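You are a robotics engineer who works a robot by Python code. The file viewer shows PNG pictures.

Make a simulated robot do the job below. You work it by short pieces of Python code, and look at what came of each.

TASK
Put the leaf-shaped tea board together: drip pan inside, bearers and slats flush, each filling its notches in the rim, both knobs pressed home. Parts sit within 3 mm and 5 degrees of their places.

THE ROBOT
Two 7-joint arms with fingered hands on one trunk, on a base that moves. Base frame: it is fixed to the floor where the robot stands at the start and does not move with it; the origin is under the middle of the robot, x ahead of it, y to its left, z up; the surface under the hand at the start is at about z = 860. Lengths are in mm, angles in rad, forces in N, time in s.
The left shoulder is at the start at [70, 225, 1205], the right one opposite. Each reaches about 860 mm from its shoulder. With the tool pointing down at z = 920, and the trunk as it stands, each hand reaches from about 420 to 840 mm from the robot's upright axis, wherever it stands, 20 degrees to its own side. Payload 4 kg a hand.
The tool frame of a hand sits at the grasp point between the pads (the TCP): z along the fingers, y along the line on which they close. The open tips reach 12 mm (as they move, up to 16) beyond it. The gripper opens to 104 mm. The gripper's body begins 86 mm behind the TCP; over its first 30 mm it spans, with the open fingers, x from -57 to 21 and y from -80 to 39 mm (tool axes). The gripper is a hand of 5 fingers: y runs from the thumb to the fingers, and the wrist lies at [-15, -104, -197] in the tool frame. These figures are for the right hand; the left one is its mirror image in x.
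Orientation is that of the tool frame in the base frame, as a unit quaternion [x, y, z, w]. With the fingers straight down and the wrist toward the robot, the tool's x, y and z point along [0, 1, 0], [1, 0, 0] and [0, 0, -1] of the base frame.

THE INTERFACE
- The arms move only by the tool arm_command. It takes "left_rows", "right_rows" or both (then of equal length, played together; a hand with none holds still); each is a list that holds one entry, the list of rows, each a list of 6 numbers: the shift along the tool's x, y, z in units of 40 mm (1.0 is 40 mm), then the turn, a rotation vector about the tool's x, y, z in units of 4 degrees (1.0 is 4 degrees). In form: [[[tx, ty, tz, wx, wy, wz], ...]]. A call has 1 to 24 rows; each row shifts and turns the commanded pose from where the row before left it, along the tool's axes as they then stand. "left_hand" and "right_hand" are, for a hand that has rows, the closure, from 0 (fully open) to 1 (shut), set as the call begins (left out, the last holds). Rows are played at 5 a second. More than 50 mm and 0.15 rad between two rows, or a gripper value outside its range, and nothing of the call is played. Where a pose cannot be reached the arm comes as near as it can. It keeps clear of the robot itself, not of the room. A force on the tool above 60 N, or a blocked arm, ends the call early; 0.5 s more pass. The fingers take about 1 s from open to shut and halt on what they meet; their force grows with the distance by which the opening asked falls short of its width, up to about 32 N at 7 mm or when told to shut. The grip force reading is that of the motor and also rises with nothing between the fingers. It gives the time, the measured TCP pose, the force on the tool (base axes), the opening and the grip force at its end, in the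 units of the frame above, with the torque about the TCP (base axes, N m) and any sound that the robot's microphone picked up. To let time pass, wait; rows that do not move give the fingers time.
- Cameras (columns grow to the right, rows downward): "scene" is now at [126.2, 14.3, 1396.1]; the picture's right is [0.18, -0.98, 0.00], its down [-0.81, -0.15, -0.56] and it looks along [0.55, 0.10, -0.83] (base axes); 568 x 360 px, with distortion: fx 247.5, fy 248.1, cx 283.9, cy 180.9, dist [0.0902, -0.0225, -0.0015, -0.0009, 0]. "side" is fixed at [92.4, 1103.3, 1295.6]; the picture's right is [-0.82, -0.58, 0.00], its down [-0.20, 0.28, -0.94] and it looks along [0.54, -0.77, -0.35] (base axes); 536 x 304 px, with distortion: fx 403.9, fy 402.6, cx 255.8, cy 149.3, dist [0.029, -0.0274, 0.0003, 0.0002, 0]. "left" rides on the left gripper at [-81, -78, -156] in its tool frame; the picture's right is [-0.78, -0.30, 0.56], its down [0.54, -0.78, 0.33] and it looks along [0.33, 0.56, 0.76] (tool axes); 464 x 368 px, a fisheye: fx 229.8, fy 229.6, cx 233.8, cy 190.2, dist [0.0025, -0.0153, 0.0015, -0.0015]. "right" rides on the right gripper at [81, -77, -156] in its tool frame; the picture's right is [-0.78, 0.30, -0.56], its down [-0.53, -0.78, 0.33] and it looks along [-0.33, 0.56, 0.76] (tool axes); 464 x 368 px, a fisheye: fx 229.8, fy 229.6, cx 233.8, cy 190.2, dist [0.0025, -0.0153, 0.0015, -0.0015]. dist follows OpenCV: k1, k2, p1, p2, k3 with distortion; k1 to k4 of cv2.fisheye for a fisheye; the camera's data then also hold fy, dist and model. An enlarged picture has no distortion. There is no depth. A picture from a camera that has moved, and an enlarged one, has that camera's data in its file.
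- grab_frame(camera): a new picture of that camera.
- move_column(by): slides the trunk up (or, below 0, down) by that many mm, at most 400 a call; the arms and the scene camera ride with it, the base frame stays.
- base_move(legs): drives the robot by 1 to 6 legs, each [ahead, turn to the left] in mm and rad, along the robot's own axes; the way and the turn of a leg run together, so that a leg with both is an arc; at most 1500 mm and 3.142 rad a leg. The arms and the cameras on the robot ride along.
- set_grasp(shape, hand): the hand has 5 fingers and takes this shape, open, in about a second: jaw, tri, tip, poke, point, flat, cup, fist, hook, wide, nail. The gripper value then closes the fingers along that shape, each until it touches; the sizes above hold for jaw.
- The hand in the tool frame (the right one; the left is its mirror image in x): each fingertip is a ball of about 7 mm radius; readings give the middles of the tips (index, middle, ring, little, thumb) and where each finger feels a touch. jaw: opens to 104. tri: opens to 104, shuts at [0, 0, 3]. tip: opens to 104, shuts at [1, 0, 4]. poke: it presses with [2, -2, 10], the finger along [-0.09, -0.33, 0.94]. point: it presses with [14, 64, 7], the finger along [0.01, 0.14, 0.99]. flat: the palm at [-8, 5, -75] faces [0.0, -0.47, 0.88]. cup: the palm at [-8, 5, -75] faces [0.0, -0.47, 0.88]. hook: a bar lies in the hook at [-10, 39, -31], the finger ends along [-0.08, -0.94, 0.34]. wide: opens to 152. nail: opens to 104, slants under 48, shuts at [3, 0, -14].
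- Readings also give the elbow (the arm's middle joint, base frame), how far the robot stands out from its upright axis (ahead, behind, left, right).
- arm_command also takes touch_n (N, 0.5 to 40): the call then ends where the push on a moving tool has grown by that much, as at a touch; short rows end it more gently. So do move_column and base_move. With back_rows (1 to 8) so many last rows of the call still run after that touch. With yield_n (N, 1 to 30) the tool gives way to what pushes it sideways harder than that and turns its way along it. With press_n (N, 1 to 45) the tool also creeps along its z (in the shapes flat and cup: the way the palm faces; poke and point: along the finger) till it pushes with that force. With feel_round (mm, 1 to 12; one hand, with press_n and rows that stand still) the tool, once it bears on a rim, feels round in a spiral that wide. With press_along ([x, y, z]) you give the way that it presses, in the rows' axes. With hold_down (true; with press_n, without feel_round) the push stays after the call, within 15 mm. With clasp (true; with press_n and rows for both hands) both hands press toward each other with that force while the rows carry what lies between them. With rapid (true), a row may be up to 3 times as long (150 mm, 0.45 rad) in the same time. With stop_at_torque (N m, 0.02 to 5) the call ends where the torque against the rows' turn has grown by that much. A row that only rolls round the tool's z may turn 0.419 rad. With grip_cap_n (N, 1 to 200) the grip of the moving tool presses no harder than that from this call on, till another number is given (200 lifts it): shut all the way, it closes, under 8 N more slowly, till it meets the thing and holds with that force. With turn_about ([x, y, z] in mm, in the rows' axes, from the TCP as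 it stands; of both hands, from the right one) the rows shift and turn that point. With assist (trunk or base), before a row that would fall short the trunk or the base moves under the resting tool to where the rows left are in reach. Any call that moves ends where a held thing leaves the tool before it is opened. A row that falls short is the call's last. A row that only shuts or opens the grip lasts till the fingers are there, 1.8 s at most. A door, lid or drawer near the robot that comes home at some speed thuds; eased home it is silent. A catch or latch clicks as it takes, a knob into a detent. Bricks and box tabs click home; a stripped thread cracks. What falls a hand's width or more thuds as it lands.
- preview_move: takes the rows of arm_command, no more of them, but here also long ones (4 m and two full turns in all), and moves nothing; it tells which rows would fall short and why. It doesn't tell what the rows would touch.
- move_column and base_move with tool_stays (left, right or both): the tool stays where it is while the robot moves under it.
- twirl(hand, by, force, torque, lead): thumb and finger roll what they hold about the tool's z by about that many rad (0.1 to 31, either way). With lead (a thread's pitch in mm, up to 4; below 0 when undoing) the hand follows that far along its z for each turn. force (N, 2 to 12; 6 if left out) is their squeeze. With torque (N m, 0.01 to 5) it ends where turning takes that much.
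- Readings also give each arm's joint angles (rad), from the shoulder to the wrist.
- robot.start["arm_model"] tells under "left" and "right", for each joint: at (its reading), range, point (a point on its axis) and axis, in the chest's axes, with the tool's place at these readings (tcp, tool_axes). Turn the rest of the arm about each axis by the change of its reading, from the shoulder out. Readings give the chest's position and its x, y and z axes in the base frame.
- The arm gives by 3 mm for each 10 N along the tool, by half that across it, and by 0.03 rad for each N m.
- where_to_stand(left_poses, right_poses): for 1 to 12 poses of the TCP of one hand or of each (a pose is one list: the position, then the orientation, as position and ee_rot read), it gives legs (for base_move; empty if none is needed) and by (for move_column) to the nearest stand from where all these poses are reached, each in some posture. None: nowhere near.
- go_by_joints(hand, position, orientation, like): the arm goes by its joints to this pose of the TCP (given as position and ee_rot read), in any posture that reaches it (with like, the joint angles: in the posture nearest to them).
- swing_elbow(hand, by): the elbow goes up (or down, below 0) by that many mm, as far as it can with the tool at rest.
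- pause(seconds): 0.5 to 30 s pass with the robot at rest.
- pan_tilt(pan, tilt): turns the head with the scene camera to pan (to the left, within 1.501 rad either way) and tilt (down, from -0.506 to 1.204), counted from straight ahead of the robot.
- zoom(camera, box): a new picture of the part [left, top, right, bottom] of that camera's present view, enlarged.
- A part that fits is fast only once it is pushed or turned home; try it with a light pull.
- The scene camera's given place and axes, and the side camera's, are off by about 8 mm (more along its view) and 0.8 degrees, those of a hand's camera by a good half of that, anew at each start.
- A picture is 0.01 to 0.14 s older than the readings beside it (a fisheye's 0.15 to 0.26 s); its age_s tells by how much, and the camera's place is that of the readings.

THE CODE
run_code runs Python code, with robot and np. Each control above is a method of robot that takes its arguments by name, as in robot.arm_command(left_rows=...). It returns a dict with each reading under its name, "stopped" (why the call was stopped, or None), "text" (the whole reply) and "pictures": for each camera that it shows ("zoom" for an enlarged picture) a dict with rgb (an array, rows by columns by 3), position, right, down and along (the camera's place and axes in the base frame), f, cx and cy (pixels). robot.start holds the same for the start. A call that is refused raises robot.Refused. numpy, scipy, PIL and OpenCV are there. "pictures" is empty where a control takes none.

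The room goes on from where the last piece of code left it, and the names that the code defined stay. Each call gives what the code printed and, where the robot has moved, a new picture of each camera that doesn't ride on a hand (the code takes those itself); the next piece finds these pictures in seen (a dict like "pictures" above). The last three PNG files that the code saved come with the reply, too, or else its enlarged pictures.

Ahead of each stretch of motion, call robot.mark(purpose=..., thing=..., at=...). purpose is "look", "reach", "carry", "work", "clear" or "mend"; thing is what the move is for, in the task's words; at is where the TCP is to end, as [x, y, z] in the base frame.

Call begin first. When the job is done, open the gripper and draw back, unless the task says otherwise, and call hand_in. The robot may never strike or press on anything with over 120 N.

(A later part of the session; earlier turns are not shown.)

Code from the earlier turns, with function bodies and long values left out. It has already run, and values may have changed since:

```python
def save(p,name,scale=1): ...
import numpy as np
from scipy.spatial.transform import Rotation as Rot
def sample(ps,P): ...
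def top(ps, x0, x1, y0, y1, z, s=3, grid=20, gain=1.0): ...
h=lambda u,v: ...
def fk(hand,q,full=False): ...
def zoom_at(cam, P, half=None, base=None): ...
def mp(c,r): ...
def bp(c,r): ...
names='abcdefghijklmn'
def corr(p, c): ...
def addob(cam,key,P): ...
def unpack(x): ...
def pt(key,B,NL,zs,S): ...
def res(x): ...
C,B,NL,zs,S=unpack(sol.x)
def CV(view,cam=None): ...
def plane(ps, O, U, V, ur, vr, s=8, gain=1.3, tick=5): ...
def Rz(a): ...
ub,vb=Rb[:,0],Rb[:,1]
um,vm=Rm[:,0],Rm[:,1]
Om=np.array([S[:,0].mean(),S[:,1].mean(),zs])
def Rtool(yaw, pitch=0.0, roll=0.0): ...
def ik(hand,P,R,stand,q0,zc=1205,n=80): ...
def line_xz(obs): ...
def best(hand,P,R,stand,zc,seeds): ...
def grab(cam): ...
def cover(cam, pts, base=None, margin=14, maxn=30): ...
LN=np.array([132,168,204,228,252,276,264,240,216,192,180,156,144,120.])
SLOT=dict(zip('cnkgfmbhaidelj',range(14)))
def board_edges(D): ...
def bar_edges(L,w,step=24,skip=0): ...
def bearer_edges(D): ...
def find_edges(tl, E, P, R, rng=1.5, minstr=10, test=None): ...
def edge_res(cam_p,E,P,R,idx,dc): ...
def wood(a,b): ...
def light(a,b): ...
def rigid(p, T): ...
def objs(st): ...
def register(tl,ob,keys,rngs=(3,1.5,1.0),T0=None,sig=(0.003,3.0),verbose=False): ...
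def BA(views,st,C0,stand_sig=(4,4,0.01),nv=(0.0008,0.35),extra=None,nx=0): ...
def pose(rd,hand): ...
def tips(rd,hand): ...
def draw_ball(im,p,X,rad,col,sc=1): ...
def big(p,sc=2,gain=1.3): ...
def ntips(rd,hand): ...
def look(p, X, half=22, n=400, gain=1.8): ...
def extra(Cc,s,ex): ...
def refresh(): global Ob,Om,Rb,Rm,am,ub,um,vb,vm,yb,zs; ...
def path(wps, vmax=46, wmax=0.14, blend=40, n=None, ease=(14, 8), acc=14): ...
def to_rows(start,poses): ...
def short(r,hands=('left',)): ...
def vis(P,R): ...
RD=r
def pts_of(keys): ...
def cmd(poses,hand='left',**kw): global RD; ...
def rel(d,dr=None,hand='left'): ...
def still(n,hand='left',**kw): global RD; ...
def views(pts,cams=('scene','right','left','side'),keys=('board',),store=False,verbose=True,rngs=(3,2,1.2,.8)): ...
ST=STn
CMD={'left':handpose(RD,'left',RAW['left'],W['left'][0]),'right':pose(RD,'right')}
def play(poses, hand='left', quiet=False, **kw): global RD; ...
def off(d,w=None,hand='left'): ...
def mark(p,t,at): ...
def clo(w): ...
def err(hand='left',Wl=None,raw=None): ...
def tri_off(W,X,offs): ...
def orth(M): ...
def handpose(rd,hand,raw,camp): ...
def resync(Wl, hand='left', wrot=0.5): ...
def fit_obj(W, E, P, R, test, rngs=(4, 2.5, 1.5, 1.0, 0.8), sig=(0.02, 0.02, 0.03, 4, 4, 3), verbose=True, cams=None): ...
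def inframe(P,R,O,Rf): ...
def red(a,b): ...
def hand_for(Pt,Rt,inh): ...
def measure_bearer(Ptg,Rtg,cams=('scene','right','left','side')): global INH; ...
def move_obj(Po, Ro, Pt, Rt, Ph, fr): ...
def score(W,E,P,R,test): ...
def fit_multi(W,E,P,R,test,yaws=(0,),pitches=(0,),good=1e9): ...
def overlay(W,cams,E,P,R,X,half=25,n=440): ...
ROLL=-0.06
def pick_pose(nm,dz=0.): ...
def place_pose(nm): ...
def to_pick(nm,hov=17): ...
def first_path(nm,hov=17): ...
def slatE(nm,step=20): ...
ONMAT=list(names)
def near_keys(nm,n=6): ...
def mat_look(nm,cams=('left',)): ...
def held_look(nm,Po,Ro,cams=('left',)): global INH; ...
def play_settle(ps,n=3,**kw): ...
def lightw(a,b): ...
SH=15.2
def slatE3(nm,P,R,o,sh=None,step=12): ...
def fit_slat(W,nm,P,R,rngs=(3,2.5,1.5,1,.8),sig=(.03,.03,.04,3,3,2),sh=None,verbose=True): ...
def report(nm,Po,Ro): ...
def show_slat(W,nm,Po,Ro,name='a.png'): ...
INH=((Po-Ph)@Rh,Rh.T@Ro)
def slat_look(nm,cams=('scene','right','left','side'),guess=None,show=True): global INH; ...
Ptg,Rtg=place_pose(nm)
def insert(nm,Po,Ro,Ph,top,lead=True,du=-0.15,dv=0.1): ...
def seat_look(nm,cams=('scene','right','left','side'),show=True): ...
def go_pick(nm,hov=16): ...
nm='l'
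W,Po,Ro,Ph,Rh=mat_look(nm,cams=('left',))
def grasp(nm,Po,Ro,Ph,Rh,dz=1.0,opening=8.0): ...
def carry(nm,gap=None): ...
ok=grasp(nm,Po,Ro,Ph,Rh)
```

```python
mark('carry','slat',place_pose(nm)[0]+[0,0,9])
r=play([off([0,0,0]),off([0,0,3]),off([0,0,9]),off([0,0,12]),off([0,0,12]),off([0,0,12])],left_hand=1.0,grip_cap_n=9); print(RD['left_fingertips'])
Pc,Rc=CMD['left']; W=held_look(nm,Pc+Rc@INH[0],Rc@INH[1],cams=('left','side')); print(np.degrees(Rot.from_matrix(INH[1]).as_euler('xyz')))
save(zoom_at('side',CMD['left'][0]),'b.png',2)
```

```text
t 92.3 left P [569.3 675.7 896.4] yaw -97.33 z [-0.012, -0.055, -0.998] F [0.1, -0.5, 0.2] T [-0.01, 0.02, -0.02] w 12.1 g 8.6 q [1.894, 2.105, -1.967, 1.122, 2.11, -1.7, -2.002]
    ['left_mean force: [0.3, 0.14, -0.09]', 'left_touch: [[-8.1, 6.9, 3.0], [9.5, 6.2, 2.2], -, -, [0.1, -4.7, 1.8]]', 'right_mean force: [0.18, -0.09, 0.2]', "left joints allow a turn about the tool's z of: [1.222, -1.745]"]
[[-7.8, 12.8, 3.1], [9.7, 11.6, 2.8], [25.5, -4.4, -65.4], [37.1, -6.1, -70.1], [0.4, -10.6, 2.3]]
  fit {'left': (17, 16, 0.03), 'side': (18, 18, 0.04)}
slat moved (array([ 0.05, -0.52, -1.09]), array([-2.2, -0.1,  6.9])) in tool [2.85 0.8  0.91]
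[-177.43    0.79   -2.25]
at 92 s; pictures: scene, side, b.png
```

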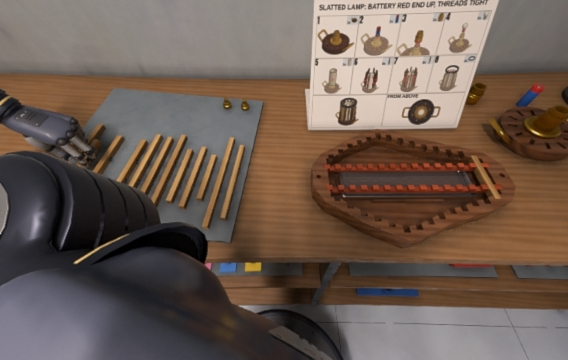

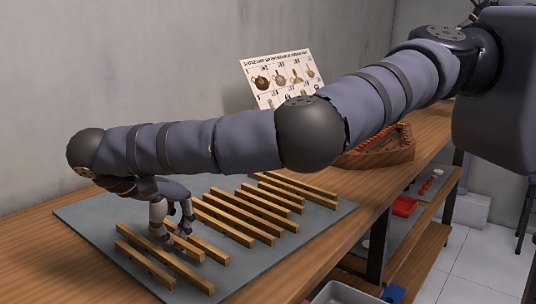

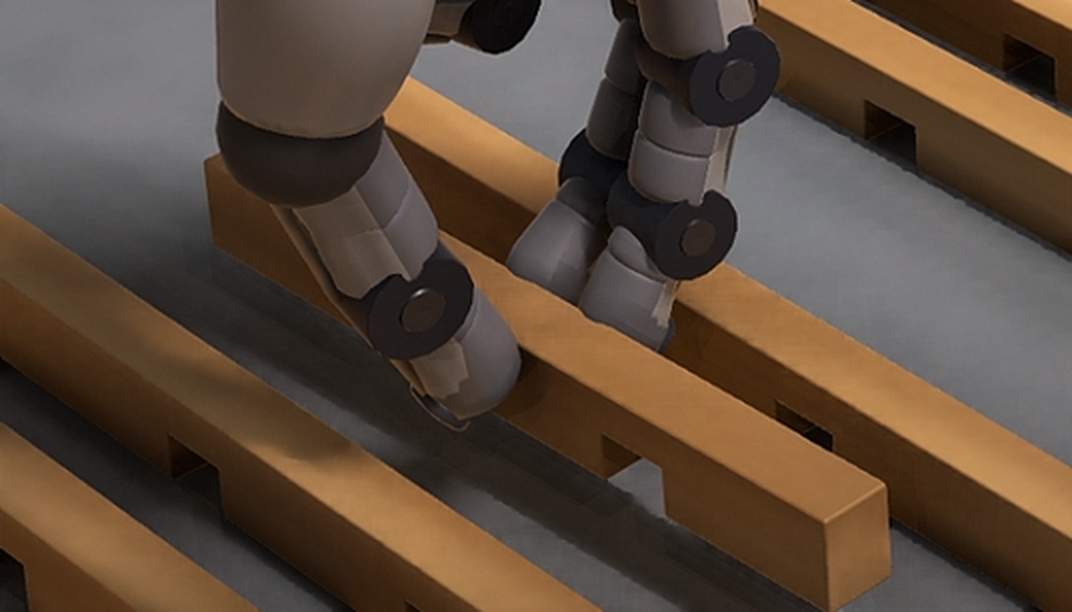

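```python
Ph,Rh=handpose(RD,'left',None,W['left'][0]); Po,Ro=Ph+Rh@INH[0],Rh@INH[1]; i=names.index('l')
P0,R0=np.r_[ST['S'][i,:2],zs],Rz(ST['S'][i,2])
mark('mend','slat',P0+[0,0,2])
r=play(move_obj(Po,Ro,P0+[0,0,0.3],R0,Ph,[(.6,.2),(1,.55),(1,.85),1]),touch_n=3)
Pb,Rg=pick_pose('k',14); P,R=CMD['left']
r=play([(P,R)]+path([(P,R),(P+[0,0,20],R),(Pb+[0,0,7],Rg),(Pb,Rg)],blend=[6,6],ease=(6,6),acc=8)+[(Pb,Rg)]*3,left_hand=clo(16.5))
W,RAW=views(pts_of(['l']),cams=('left','side'),keys=('m','n','i','h','g'),verbose=False)
Q,Sx=fit_obj(W,slatE('l'),P0,R0,light,rngs=(4,3,2,1.2,.8),sig=(.001,.001,.04,3,3,.1)); print('l',inframe(Q,Sx,P0,R0))
ST['S'][i]=[Q[0],Q[1],np.arctan2(Sx[1,0],Sx[0,0])]; ob=objs(ST)
nm='k'; W,Po,Ro,Ph,Rh=mat_look(nm,cams=('left','side'))
save(zoom_at('side',Ph),'b.png',2)
```

```text
t 93.5 left P [568.3 676.6 884.4] yaw -99.96 z [-0.022, -0.048, -0.999] F [0.4, 0.0, -1.1] T [0.01, 0.0, -0.01] w 11.8 g 8.9 q [1.908, 2.084, -2.016, 1.101, 2.105, -1.702, -2.051]
    ['left_touch: [[-8.0, 6.4, 3.6], [9.0, 6.9, 2.9], -, -, [0.5, -5.3, 1.9]]', "left joints allow a turn about the tool's z of: [1.222, -1.745]"]
t 95.9 left P [565.9 641.8 899.7] yaw -97.57 z [-0.01, -0.055, -0.998] F [0.5, -0.2, 0.4] T [0.02, 0.03, 0.04] w 14.6 g 0.1 q [1.878, 2.152, -1.95, 1.295, 2.11, -1.637, -1.897]
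    ['left_mean force: [0.08, -0.02, 0.1]', 'right_mean force: [0.05, -0.36, -0.23]', "left joints allow a turn about the tool's z of: [1.396, -1.571]"]
  fit {'left': (17, 15, 0.08), 'side': (18, 18, 0.06)}
l (array([-1.88, -0.09, -0.26]), array([ 0.03, -0.03, -1.43]))
left 13 n 38 inl 33 mad 0.066 T [ 0.17  0.1  -0.19] [-0.04 -3.64  0.83]
side 7 n 56 inl 45 mad 0.1 T [ 0.07 -0.09 -0.1 ] [ 0.86 -1.58 -0.44]
read-cmd [0.73 1.39 0.9 ] [ 0.23  0.1  -0.14]  cam-cmd [-0.63 -0.96 -0.14] [ 0.35  0.16 -0.17]
  fit {'left': (15, 15, 0.05), 'side': (19, 19, 0.06)}
slat moved (array([ 0.98, -1.52, -0.15]), array([ 0.06, -0.  , -0.2 ])) hand vs slat [ 0.26 -0.21 -0.05] [-1.48  0.49 14.01]
at 96 s; pictures: scene, side, b.png
```

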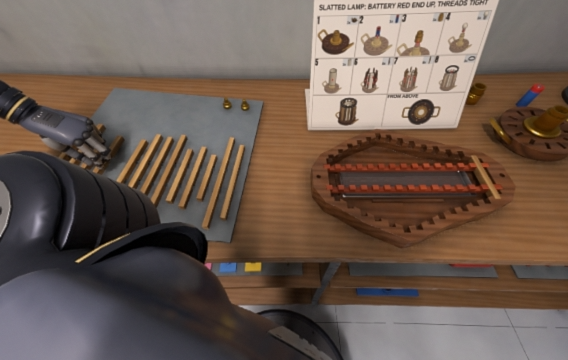

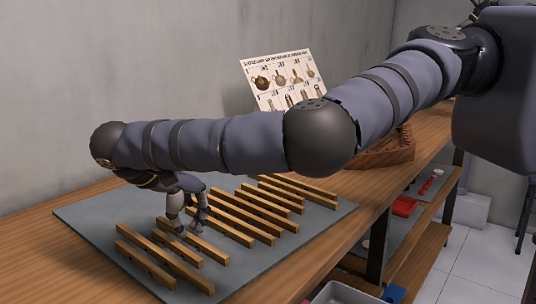

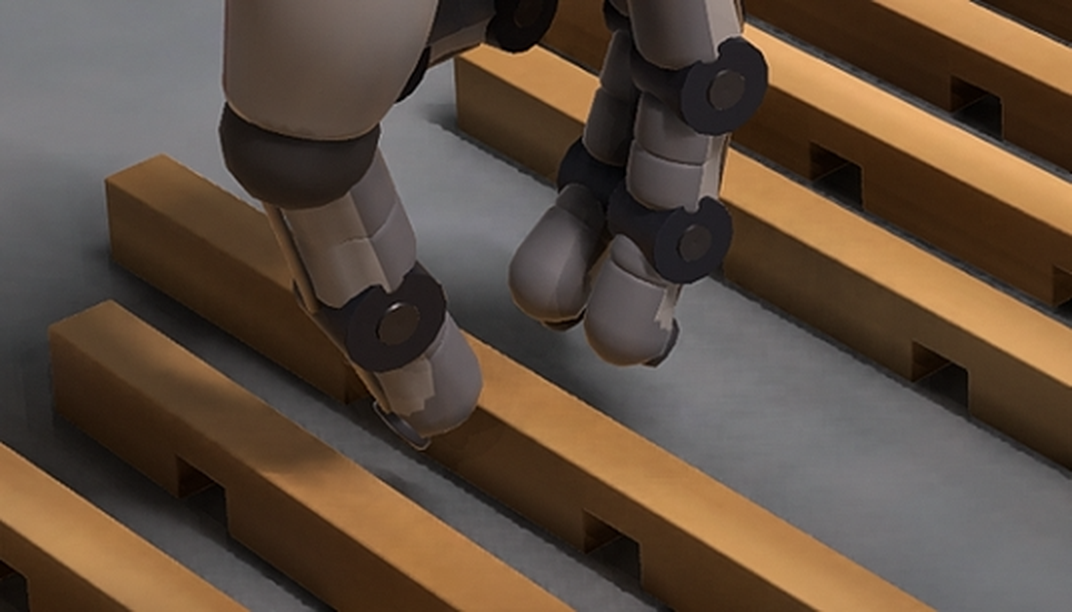

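```python
ST['S'][names.index('k')]=[Po[0],Po[1],np.arctan2(Ro[1,0],Ro[0,0])]; ob=objs(ST)
def grasp(nm,Po,Ro,Ph,Rh,dz=-1.8,cap=10):
    d=Po+[0,0,dz]-Ph; H=-d[2]; w=Rot.from_matrix(Ro@Rtool(-np.pi/2,0,ROLL)@Rh.T).as_rotvec()*[0,0,.5]
    zsq=[z for z in np.cumsum([3,4.5,4.5,4.5,4.5,4.5]) if z<H-2.5]+[H-1,H]
    ps=[off(np.r_[d[:2]*min(1,z/6),-z],w*min(1,z/6)) for z in zsq]
    r=play(ps,touch_n=3,quiet=True)
    if r['stopped']:
        short(r); return False
    r=play([off([0,0,0])]*2,left_hand=1.0,grip_cap_n=cap); return True
mark('reach','slat',Po-[0,0,2])
ok=grasp(nm,Po,Ro,Ph,Rh)
W=held_look(nm,Po,Ro,cams=('left','side')); print(RD['left_fingertips'],np.degrees(Rot.from_matrix(INH[1]).as_euler('xyz')))
err('left',W['left'])
save(zoom_at('side',CMD['left'][0]),'b.png',2)
```

```text
t 98.7 left P [568.9 641.2 883.3] yaw -97.57 z [-0.01, -0.057, -0.998] F [-0.4, -0.7, -0.3] T [0.0, -0.02, -0.02] w 6.1 g 10.3 q [1.902, 2.14, -2.007, 1.271, 2.112, -1.607, -1.923]
    ['left_mean force: [-0.11, 0.0, 0.07]', 'left_touch: [[-8.8, 5.9, 4.1], [9.1, 6.3, 4.5], -, -, [0.4, -5.9, 2.7]]', 'right_mean force: [-0.13, -0.25, 0.1]', "left joints allow a turn about the tool's z of: [1.396, -1.571]"]
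  fit {'left': (25, 24, 0.08), 'side': (32, 31, 0.03)}
slat moved (array([0.22, 0.61, 0.12]), array([ 1.39,  0.05, -2.09])) in tool [-0.57 -0.31 -1.72]
[[-8.3, 10.0, 4.2], [9.0, 11.2, 3.5], [25.1, -7.6, -62.9], [35.7, -7.7, -67.6], [0.8, -10.6, 3.6]] [-175.47    0.05    2.13]
read-cmd [2.32 1.46 0.32] [ 0.11  0.11 -0.12]  cam-cmd [ 0.16 -0.86  0.08] [ 0.39  0.19 -0.15]
at 99 s; pictures: scene, side, b.png
```

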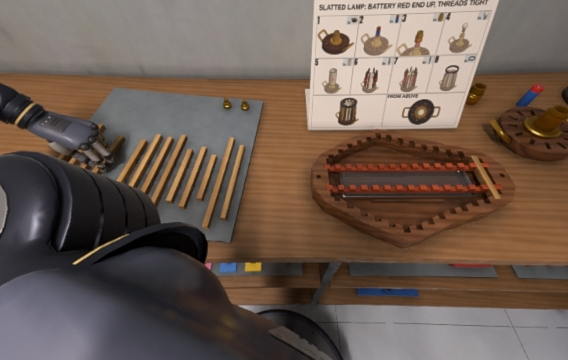

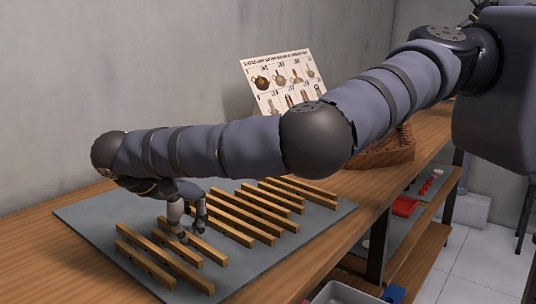

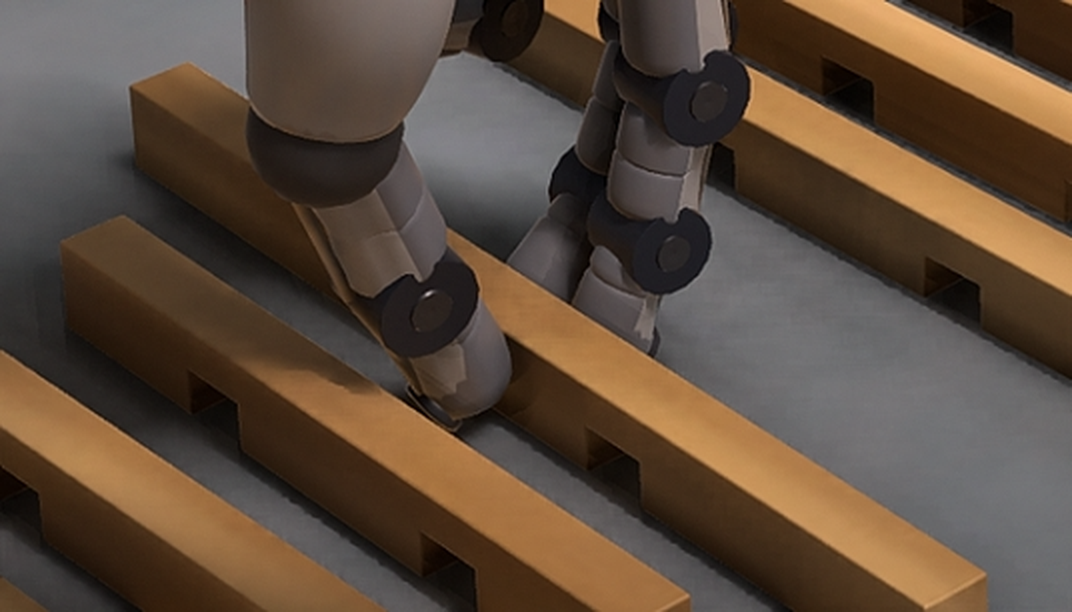

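```python
r=carry(nm)
W,Po,Ro,Ph,Rh=slat_look(nm)
```

```text
t 103.1 left P [505.5  22.7 925.2] yaw -88.83 z [-0.009, -0.074, -0.997] F [0.3, -0.3, 0.3] T [0.02, 0.0, 0.03] w 6.1 g 10.2 q [1.674, 0.913, -1.986, 2.066, 1.159, -0.562, 0.464]
    ['left_mean force: [0.19, -0.42, -0.59]', 'left_touch: [[-8.7, 5.1, 4.0], [9.0, 5.4, 3.4], -, -, [-0.1, -5.7, 3.1]]', 'right_mean force: [-0.07, 0.28, 0.03]', "left joints allow a turn about the tool's z of: [0.0, -2.443]"]
read-cmd [ 0.5   3.2  -1.16] [0.28 0.4  0.06]  cam-cmd [-0.23  0.65 -1.38] [0.14 0.52 0.01]
  fit {'scene': (33, 33, 0.16), 'right': (32, 30, 0.11), 'left': (33, 32, 0.08), 'side': (50, 41, 0.15)} cost 74.4
slat vs place [ 0.12  1.03 21.  ] [-1.59  0.93 -0.05] bottom ends [[101.86, 0.5, 4.15], [-102.11, 0.73, 7.47]]
slip in hand [ 0.36 -0.36 -0.15] [-1.7  -0.48  0.04]
at 103 s; pictures: scene, side, a.png
```

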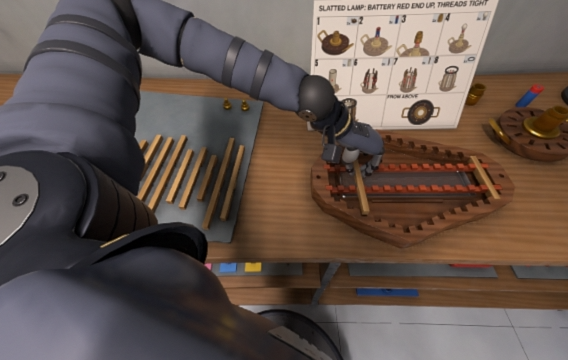

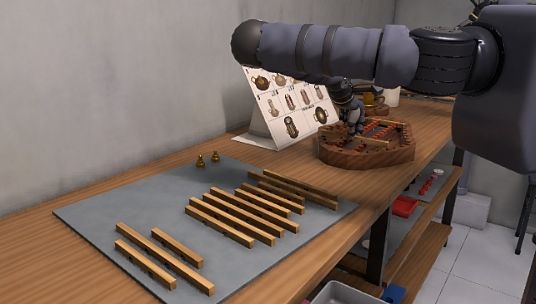

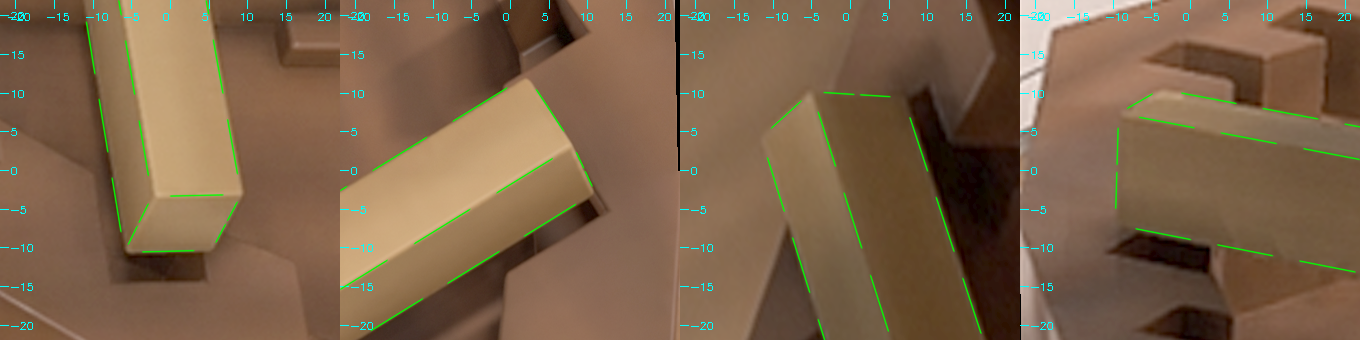

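```python
def insert(nm,Po,Ro,Ph,top,du=-0.15,dv=0.1):
    Ptg,Rtg=place_pose(nm); h0=(Po-Ptg)[2]; h1=min(h0,SH+3)
    ang=np.degrees(Rot.from_matrix(Rtg@Ro.T).magnitude())
    ps=move_obj(Po,Ro,Ptg+Rtg@[du,dv,h1],Rtg,Ph,[(.6,.4),1] if ang>1 or h0-h1>3 else [1]); al=ps[-1]; H=h1-top
    zsq=[z for z in np.cumsum([1.2,2,3,4,4,4]) if z<H-1.5]+[H]
    return ps+[(al[0]-[0,0,z],al[1]) for z in zsq]
ps=insert(nm,Po,Ro,Ph,10.2)
r=play(ps+[ps[-1]]*2,touch_n=3)
W,Po,Ro,Ph,Rh=slat_look(nm)
```

```text
t 104.9 left P [505.8  20.5 916.1] yaw -88.87 z [0.011, -0.052, -0.999] F [-0.7, 0.4, -0.4] T [0.05, 0.0, 0.01] w 6.1 g 10.3 q [1.651, 0.887, -1.984, 2.056, 1.107, -0.588, 0.499]
    ['left_mean force: [0.66, 0.74, 0.33]', 'left_touch: [[-8.6, 4.8, 4.3], [8.4, 5.5, 3.7], -, -, [0.2, -5.6, 2.5]]', 'right_mean force: [-0.25, -0.08, -0.1]', "left joints allow a turn about the tool's z of: [0.175, -2.443]"]
read-cmd [1.06 1.88 0.56] [-0.02  0.23  0.06]  cam-cmd [-0.62 -0.1  -0.93] [-0.1   0.15  0.05]
  fit {'scene': (34, 32, 0.12), 'right': (31, 29, 0.04), 'left': (32, 31, 0.09), 'side': (46, 36, 0.1)} cost 58.8
slat vs place [ 0.09 -0.5  10.71] [-0.2   2.75  0.07] bottom ends [[101.24, -0.43, -9.37], [-102.52, -0.68, 0.43]]
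slip in hand [ 0.63 -0.13 -0.06] [ 0.15 -3.12 -0.2 ]
at 105 s; pictures: scene, side, a.png
```

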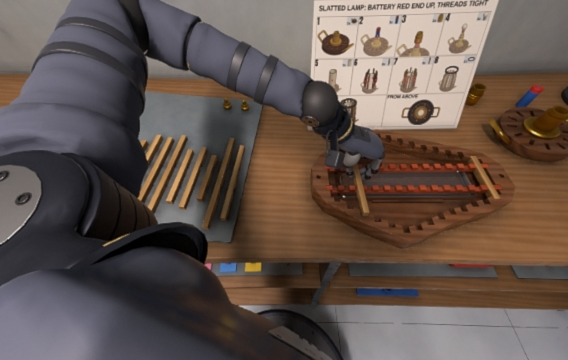

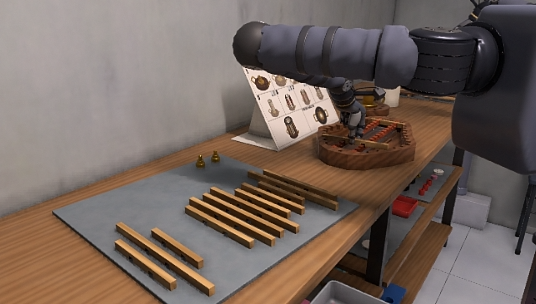

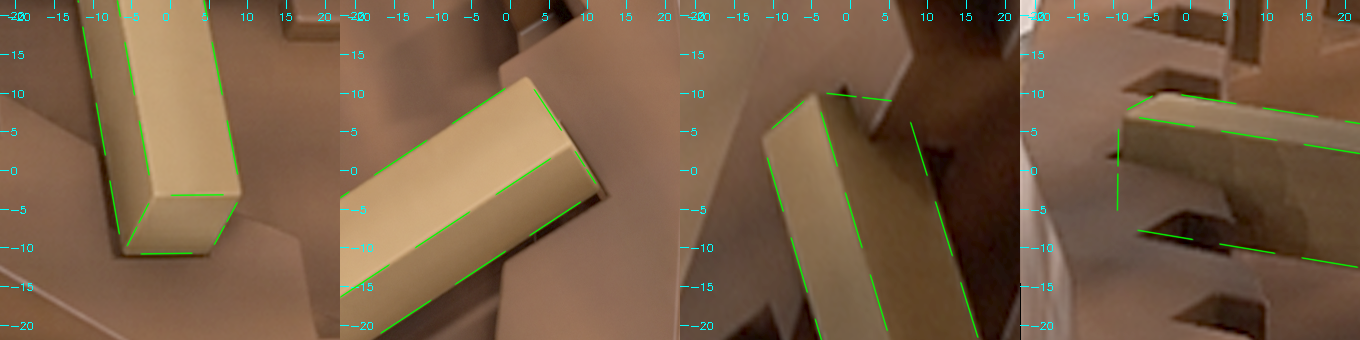

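```python
Ptg,Rtg=place_pose(nm); d=Rtg@[0.3,0.8,0]
r=play([off(d),off(d),off(d,-0.012*vb),off(d-[0,0,.5],-0.025*vb)]+[off(d-[0,0,1],-0.035*vb)]*3,touch_n=3)
W,Po,Ro,Ph,Rh=slat_look(nm)
```

```text
t 106.5 left P [505.5  21.  912.8] yaw -88.92 z [0.047, -0.052, -0.998] F [0.6, 1.0, -1.1] T [-0.01, -0.01, -0.02] w 6.1 g 9.6 q [1.637, 0.885, -1.974, 2.077, 1.026, -0.616, 0.55]
    ['left_mean force: [0.74, 0.4, -0.58]', 'left_touch: [[-9.2, 5.9, 3.0], [9.2, 6.1, 4.5], -, -, [-0.4, -6.5, 3.3]]', 'right_mean force: [0.18, -0.42, -0.25]', "left joints allow a turn about the tool's z of: [0.175, -2.443]"]
read-cmd [ 0.44  1.59 -1.74] [0.04 0.17 0.11]  cam-cmd [-1.46 -0.78 -1.91] [-0.06  0.22  0.09]
  fit {'scene': (27, 25, 0.1), 'right': (31, 30, 0.05), 'left': (31, 29, 0.06), 'side': (43, 36, 0.11)} cost 47.2
slat vs place [-0.88 -0.37  8.77] [-0.22 -0.45  0.02] bottom ends [[101.24, -0.4, -5.62], [-102.76, -0.46, -7.23]]
slip in hand [-0.37 -0.03 -0.05] [-0.11  1.26  0.15]
at 107 s; pictures: scene, side, a.png
```

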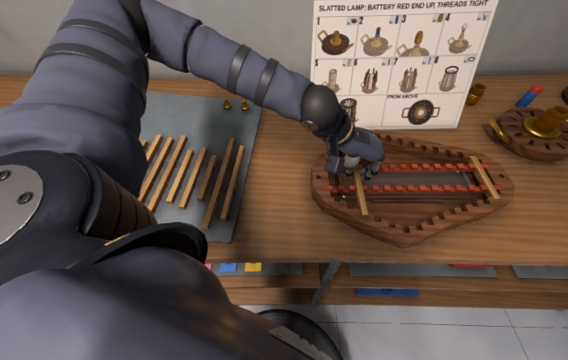

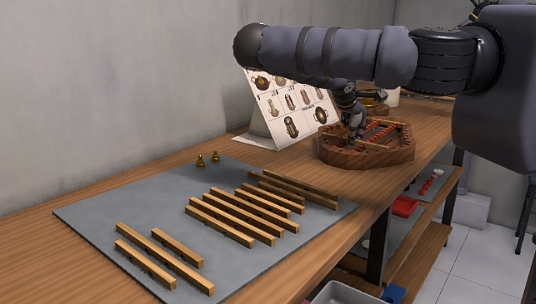

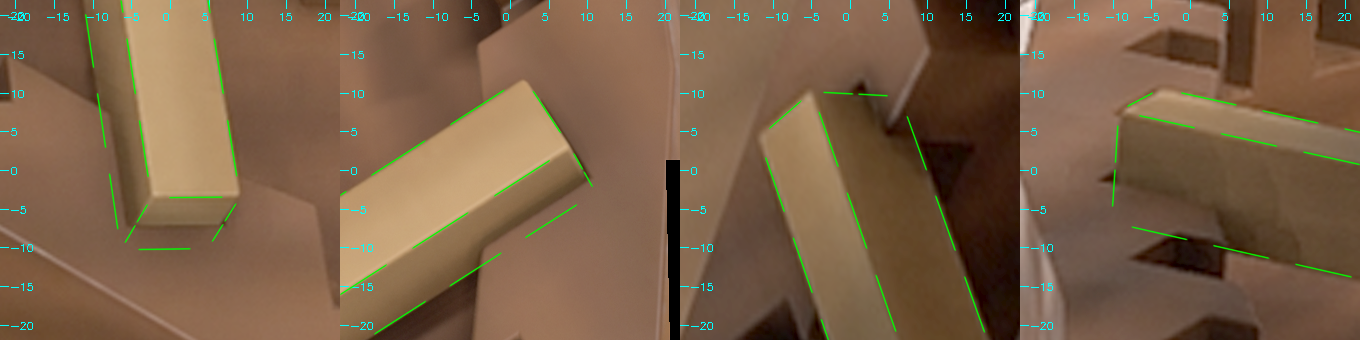

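```python
def release(nm,opening=16.5,up=12):
    mark('clear','slat',CMD['left'][0]+[0,0,up])
    return play([off([0,0,0]),off([0,0,1.5]),off([0,0,6]),off([0,0,up]),off([0,0,up]),off([0,0,up])],left_hand=clo(opening),quiet=True)
d=Rtg@[0.8,0.4,0]
r=play([off(d),off(d-[0,0,1.5]),off(d-[0,0,4]),off(d-[0,0,7]),off(d-[0,0,7])],touch_n=3)
if not r['stopped']:
    release(nm); W,Po,Ro=seat_look(nm)
```

```text
t 107.8 left P [507.   20.1 907. ] yaw -89.04 z [0.046, -0.052, -0.998] F [0.5, -0.3, -0.8] T [-0.04, 0.01, 0.0] w 6.1 g 10.1 q [1.621, 0.885, -1.976, 2.065, 1.014, -0.606, 0.548]
    ['left_touch: [[-8.7, 5.6, 4.2], [9.3, 5.7, 4.2], -, -, [-0.3, -5.9, 2.1]]', "left joints allow a turn about the tool's z of: [0.175, -2.443]"]
read-cmd [-0.07  2.2  -1.24] [0.04 0.17 0.11]  cam-cmd [-0.17 -0.2  -0.7 ] [-0.09  0.12  0.06]
seat k [109, 30, 109, 109] [ 0.64 -0.23  0.05] [ 0.05 -0.01 -0.01] top ends [[102.64, -0.24, 0.06], [-101.36, -0.23, 0.04]]
at 110 s; pictures: scene, side, b.png
```

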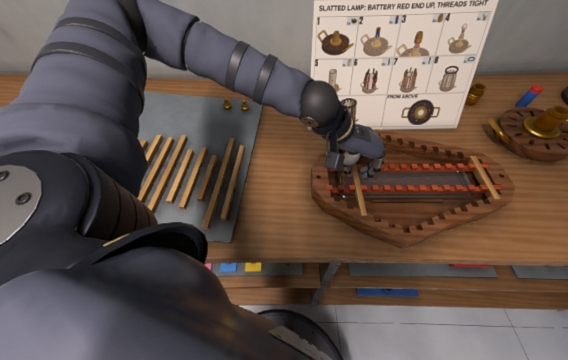

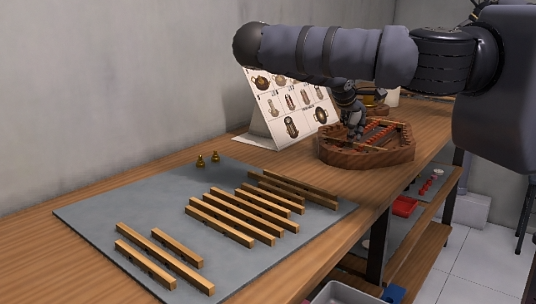

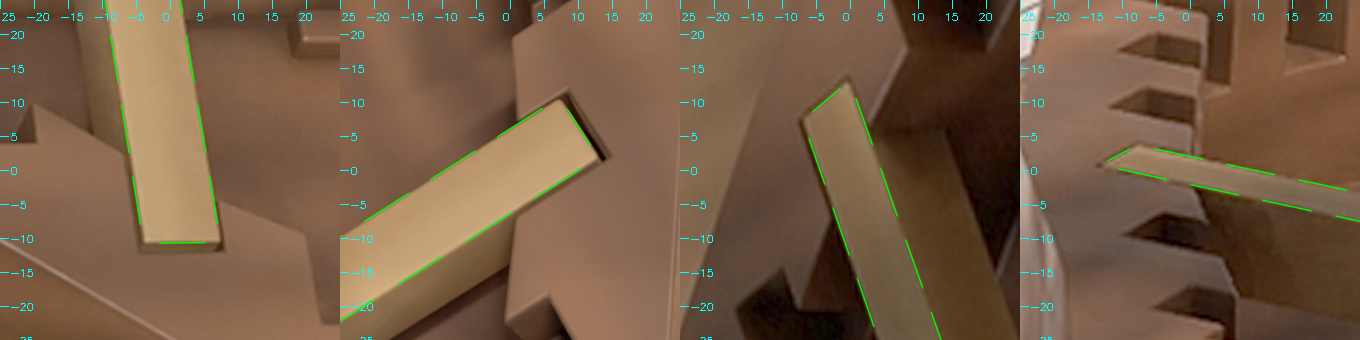

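```python
def fetch(nm,dz=-1.6):
    global ob
    r=go_pick(nm,hov=15)
    if r['stopped']: return None
    W,Po,Ro,Ph,Rh=mat_look(nm,cams=('left','side'))
    ST['S'][names.index(nm)]=[Po[0],Po[1],np.arctan2(Ro[1,0],Ro[0,0])]; ob=objs(ST)
    e=(Ph-Po)@Ro
    if abs(e[0])>5 or abs(e[1])>3.5 or abs(e[2]-15)>4.5: print('CHECK'); save(zoom_at('side',Ph),'b.png',2); return None
    if not grasp(nm,Po,Ro,Ph,Rh,dz=dz): save(zoom_at('side',Ph),'b.png',2); return None
    W=held_look(nm,Po,Ro,cams=('left','side')); print(np.degrees(Rot.from_matrix(INH[1]).as_euler('xyz')))
    tc=[l for l in RD['text'].split('\n') if l.startswith('left_touch')]
    if INH[0][2]>-0.3 or not tc or tc[0].count('[')<4: print('CHECK grip'); save(zoom_at('side',Ph),'b.png',2); return None
    CMD['left']=(handpose(RD,'left',None,W['left'][0])[0],CMD['left'][1])
    r=carry(nm)
    return slat_look(nm)
nm='l'; res_=fetch(nm)
if res_: W,Po,Ro,Ph,Rh=res_
```

```text
t 113.6 left P [569.  674.9 901.2] yaw -98.94 z [-0.014, -0.055, -0.998] F [-0.5, 0.2, -0.6] T [-0.02, -0.03, -0.01] w 15.6 g 0.1 q [1.883, 2.096, -1.953, 1.124, 2.11, -1.719, -2.012]
    ['left_mean force: [-0.12, 0.29, 0.04]', 'right_mean force: [0.0, -0.31, 0.11]', "left joints allow a turn about the tool's z of: [1.222, -1.745]"]
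left 10 n 51 inl 45 mad 0.093 T [ 0.17  0.13 -0.13] [ 0.53 -4.25 -0.69]
side 7 n 64 inl 56 mad 0.056 T [ 0.08 -0.11 -0.08] [ 0.52 -1.72 -0.41]
read-cmd [1.4  1.63 1.4 ] [ 0.24  0.29 -0.08]  cam-cmd [ 0.53 -0.37  1.02] [ 0.19  0.33 -0.13]
  fit {'left': (11, 11, 0.03), 'side': (13, 13, 0.05)}
slat moved (array([-0.08, -0.06, -0.14]), array([ 0.04, -0.01, -0.07])) hand vs slat [ 0.1  -0.37  0.04] [ 0.66 -0.21 16.15]
t 116.6 left P [567.9 676.1 883.7] yaw -98.94 z [-0.014, -0.055, -0.998] F [-0.3, 0.2, 0.1] T [-0.02, 0.0, 0.01] w 7.1 g 9.9 q [1.911, 2.094, -2.019, 1.107, 2.112, -1.689, -2.044]
    ['left_mean force: [0.14, -0.04, 0.36]', 'left_touch: [[-8.1, 5.3, 4.1], [9.4, 5.5, 3.2], -, -, [1.0, -6.2, 2.6]]', 'right_mean force: [-0.07, -0.21, -0.18]', "left joints allow a turn about the tool's z of: [1.222, -1.571]"]
  fit {'left': (19, 18, 0.05), 'side': (20, 20, 0.03)}
slat moved (array([ 0.67, -3.17, -4.44]), array([-0.98, -1.48, -0.1 ])) in tool [1.57 2.05 1.78]
[-177.8     1.84    0.21]
CHECK grip
at 117 s; pictures: scene, side, b.png
```

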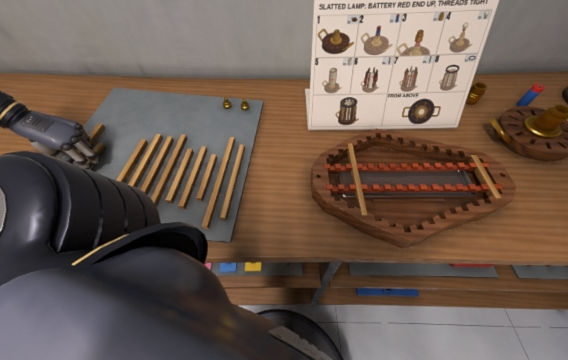

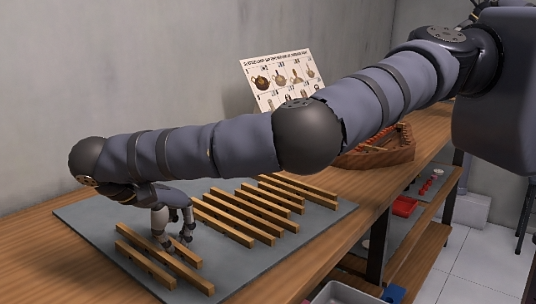

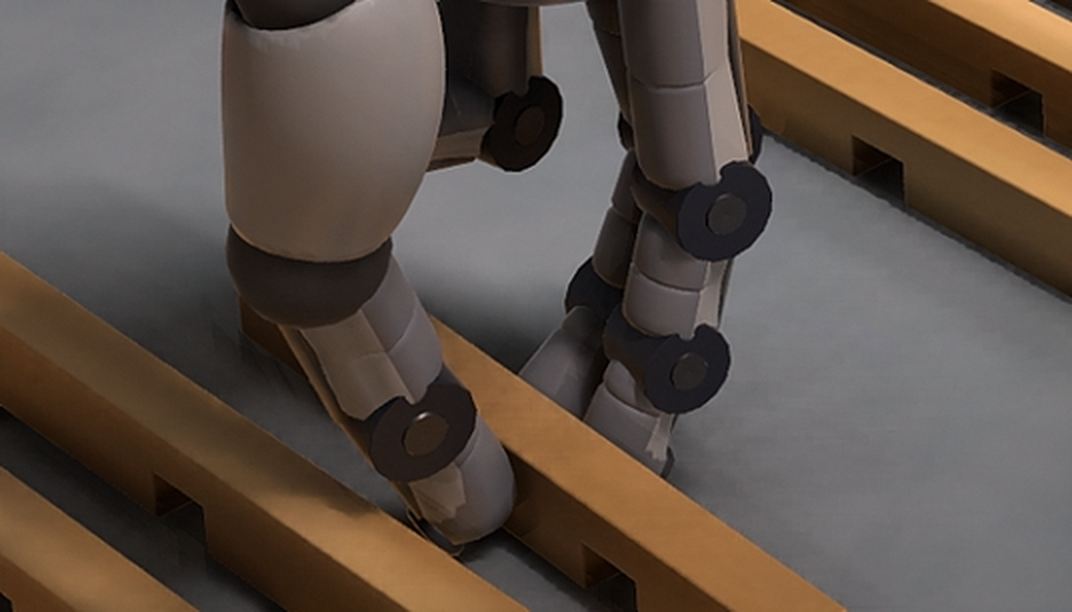

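```python
TSIDE=np.r_[np.radians([0.015,-0.033,-0.13]),0.94,0.1,0.13]
def remeasure_mat(keys,verbose=True):
    global ob
    Wm={'side':[rigid(t,TSIDE) for t in CV(cover('side',pts_of(keys)),'side')]}
    for k in keys:
        i=names.index(k); P0,R0=np.r_[ST['S'][i,:2],zs],Rz(ST['S'][i,2])
        try: Q,Sx=fit_obj(Wm,slatE(k,12),P0,R0,light,rngs=(4,3,2,1.2,.8),sig=(.0005,.0005,.04,3,3,.02),verbose=False)
        except Exception as e: print(k,'not seen'); continue
        sc=score(Wm,slatE(k,12),Q,Sx,light)
        if verbose: print(k,*inframe(Q,Sx,P0,R0),sc)
        if sc>=8: ST['S'][i]=[Q[0],Q[1],np.arctan2(Sx[1,0],Sx[0,0])]
    ob=objs(ST); return Wm
Wm=remeasure_mat([k for k in ONMAT])
save(plane(Wm['side'],Om,-vm,um,(-250,250),(-160,160),s=2.4,tick=20),'a.png')
```

```text
a [ 0.07  0.23 -0.  ] [ 0.01 -0.    0.01] 32
b [-0.15  0.15  0.  ] [-0.02  0.   -0.03] 39
c [0.01 0.11 0.  ] [-0.01 -0.01 -0.02] 24
d [0.   0.09 0.  ] [-0.01 -0.01 -0.03] 32
e [0.08 0.04 0.  ] [-0.   -0.   -0.02] 28
f [-0.12  0.03  0.  ] [-0.   -0.02  0.02] 44
g [0.05 0.   0.  ] [-0.   -0.01  0.02] 40
h [ 0.07  0.03 -0.  ] [ 0.01 -0.01 -0.  ] 41
i [ 0.02 -1.52 -0.  ] [ 0.   -0.   -0.45] 29
l [ 0.38  0.63 -0.  ] [ 0.  -0.  -1.3] 16
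m [-0.14  1.29 -0.  ] [ 0.03 -0.   -0.08] 45
n [-0.01  0.09 -0.  ] [ 0.01 -0.   -0.05] 29
at 117 s; pictures: a.png
```

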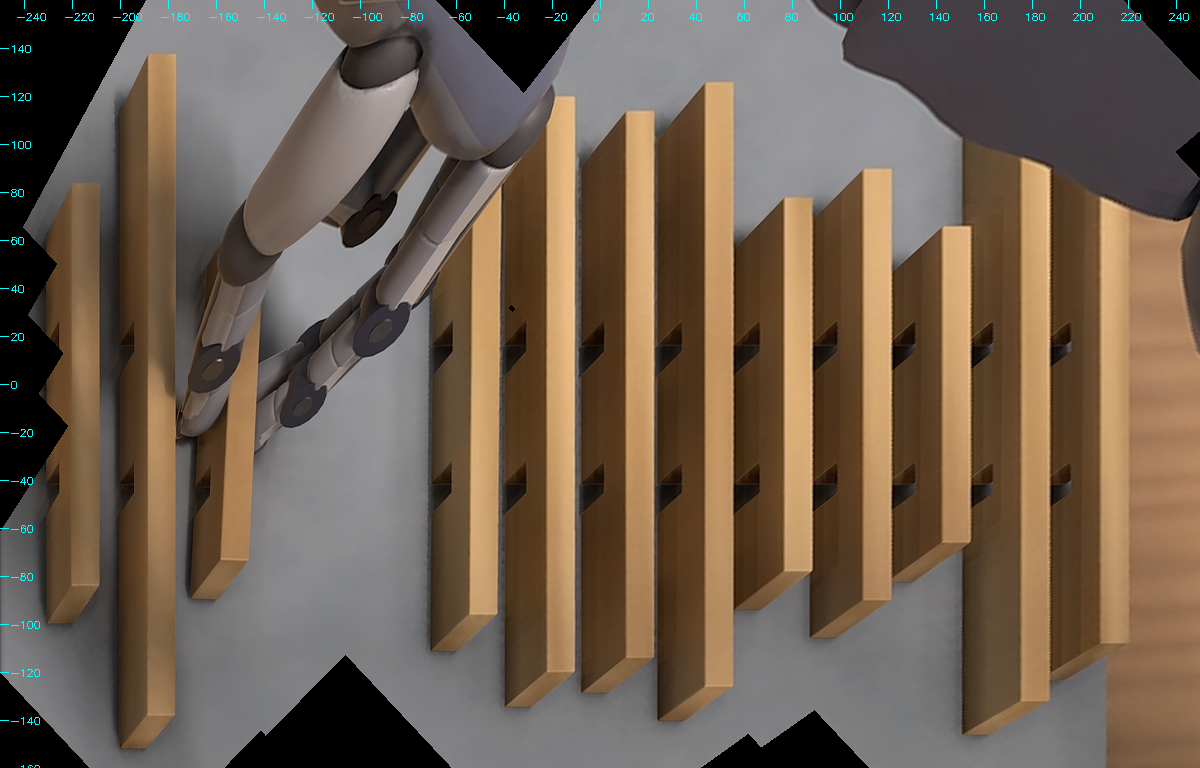

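```python
def held_look(nm,Po,Ro,cams=None):
    global INH
    keys=near_keys(nm,6); Wm=remeasure_mat(keys,verbose=False); i=names.index(nm); Pn,Rn=np.r_[ST['S'][i,:2],zs],Rz(ST['S'][i,2])
    W,RAW=views(pts_of([nm]),cams=('left',),keys=keys,rngs=(4,3,2,1.2,.8),verbose=False); Ph,Rh=handpose(RD,'left',None,W['left'][0]); W['side']=Wm['side']
    Q,Sx,n=fit_slat(W,nm,Pn,Rn,rngs=(2,1.2,.8),sig=(.02,.001,.02,1,1,.1)); print('slat moved',*inframe(Q,Sx,Po,Ro),'in tool',(Q-Ph)@Rh)
    INH=((Q-Ph)@Rh,Rh.T@Sx); return W
def mat_look(nm,cams=None):
    keys=near_keys(nm); Wm=remeasure_mat(keys,verbose=False)
    W,RAW=views(pts_of([nm]),cams=('left',),keys=keys,rngs=(4,3,2,1.2,.8)); Ph,Rh=handpose(RD,'left',None,W['left'][0]); err('left',W['left']); W['side']=Wm['side']
    i=names.index(nm); P0,R0=np.r_[ST['S'][i,:2],zs],Rz(ST['S'][i,2])
    Po,Ro=fit_obj(W,slatE(nm),P0,R0,light,rngs=(2,1.2,.8),sig=(.001,.001,.02,3,3,.05))
    print('hand vs slat',inframe(Ph,Rh,Po,Ro@Rtool(-np.pi/2,0,ROLL))[1],(Ph-Po)@Ro)
    return W,Po,Ro,Ph,Rh
W=held_look(nm,Po,Ro); print(np.degrees(Rot.from_matrix(INH[1]).as_euler('xyz'))); err('left',W['left'])
if INH[0][2]<-0.3:
    CMD['left']=(handpose(RD,'left',None,W['left'][0])[0],CMD['left'][1])
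    r=carry(nm); W,Po,Ro,Ph,Rh=slat_look(nm)
```

```text
fit {'left': (17, 15, 0.13), 'side': (23, 22, 0.08)} cost 18.9
slat moved [ 50.59 654.83 -21.94] [ 0.72  0.33 -9.4 ] in tool [ 0.94  0.18 -2.23]
[-175.96    0.      1.47]
read-cmd [0.92 2.52 1.66] [ 0.24  0.29 -0.12]  cam-cmd [-0.07  0.09  0.18] [ 0.21  0.45 -0.16]
t 122.6 left P [ 498.1 -239.9  923.6] yaw -89.76 z [-0.006, -0.066, -0.998] F [0.9, -0.1, -0.4] T [0.04, 0.01, -0.01] w 7.9 g 10.1 q [1.546, 0.122, -1.84, 1.141, 1.557, -0.604, 0.162]
    ['left_mean force: [0.19, -0.1, 0.04]', 'left_touch: [[-9.5, 6.2, 3.8], [8.2, 6.0, 3.4], -, -, [-0.3, -6.6, 2.6]]', 'right_mean force: [-0.34, -0.26, -0.02]', "left joints allow a turn about the tool's z of: [0.873, 0.0]"]
read-cmd [-0.58  0.11 -1.32] [ 0.26  0.25 -0.19]  cam-cmd [-1.78 -0.39 -0.3 ] [-0.47  0.11 -0.24]
  fit {'scene': (29, 28, 0.12), 'right': (20, 17, 0.11), 'left': (20, 19, 0.05), 'side': (38, 34, 0.15)} cost 47.9
slat vs place [-0.96 -0.13 18.59] [-1.94 -0.12  1.29] bottom ends [[71.06, 0.97, 3.52], [-72.91, -2.26, 3.27]]
slip in hand [ 0.81 -0.45  2.44] [-1.48  0.3  -1.5 ]
at 123 s; pictures: scene, side, a.png
```

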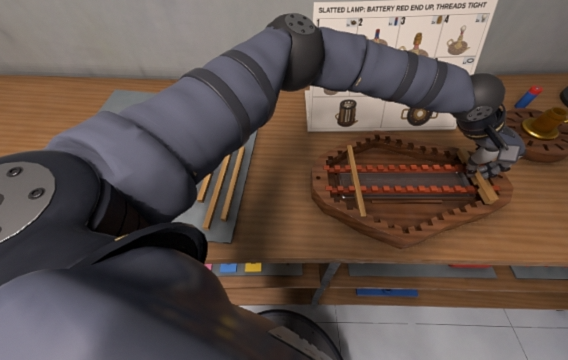

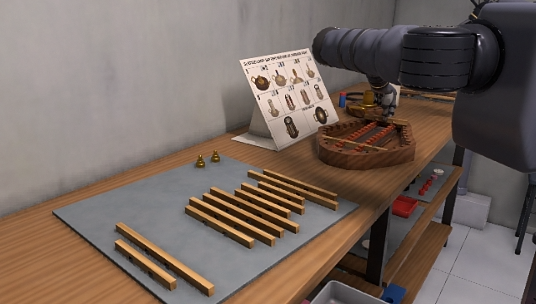

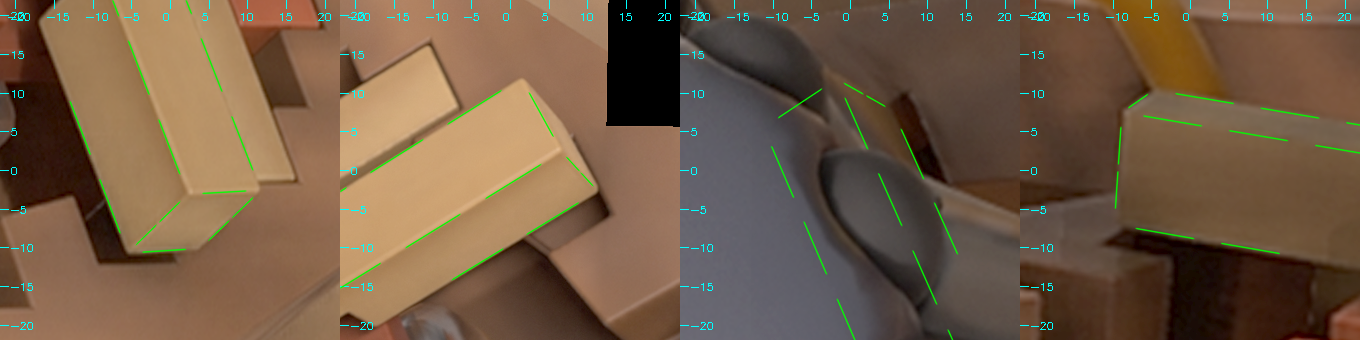

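```python
def align(nm,Po,Ro,Ph,gap,du=0.0,dv=0.0,rolltol=1.0,pitchtol=None):
    # put the slat's underside on the notches' line, gap mm over the rim
    Ptg,Rtg=place_pose(nm); a=Rot.from_matrix(Rtg.T@Ro).as_rotvec(); L=LN[SLOT[nm]]/2
    pitchtol=0.6/L if pitchtol is None else pitchtol
    Rt=Rtg@Rot.from_rotvec([np.clip(a[0],-np.radians(rolltol),np.radians(rolltol)),np.clip(a[1],-pitchtol,pitchtol),0]).as_matrix()
    Pt=Ptg+Rtg@[du,dv,gap]+SH*Rt[:,2]; ang=np.degrees(Rot.from_matrix(Rt@Ro.T).magnitude())
    return move_obj(Po,Ro,Pt,Rt,Ph,[(.6,.4),1] if ang>0.8 or (Po-Pt)[2]>3 else [1])
def lower(ps,H):
    al=ps[-1]; zsq=[z for z in np.cumsum([1.2,2,3,4,4,4]) if z<H-1.5]+[H]
    return ps+[(al[0]-[0,0,z],al[1]) for z in zsq]
r=play_settle(align(nm,Po,Ro,Ph,1.8))
W,Po,Ro,Ph,Rh=slat_look(nm)
```

```text
t 123.7 left P [ 500.7 -238.2  922.5] yaw -90.79 z [-0.006, -0.05, -0.999] F [-0.3, -0.6, 0.0] T [-0.01, 0.01, -0.02] w 8.3 g 9.9 q [1.536, 0.115, -1.822, 1.112, 1.595, -0.632, 0.096]
    ['left_mean force: [0.31, 0.18, -0.39]', 'left_touch: [[-8.0, 6.0, 3.0], [9.1, 6.1, 2.9], -, -, [0.0, -5.8, 3.1]]', 'right_mean force: [0.08, -0.07, -0.15]', "left joints allow a turn about the tool's z of: [0.698, -1.571]"]
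read-cmd [ 1.09  1.4  -0.83] [0.24 0.24 0.07]  cam-cmd [-0.68 -0.22 -1.26] [ 0.17  0.11 -0.02]
  fit {'scene': (29, 29, 0.08), 'right': (18, 16, 0.22), 'left': (20, 14, 0.27), 'side': (36, 32, 0.15)} cost 65.3
slat vs place [ 0.87  0.77 17.01] [-0.19  0.15  0.3 ] bottom ends [[72.82, 1.09, 1.62], [-71.17, 0.35, 2.01]]
slip in hand [-0.2  -0.26 -0.99] [ 0.18 -0.28 -0.1 ]
at 124 s; pictures: scene, side, a.png
```

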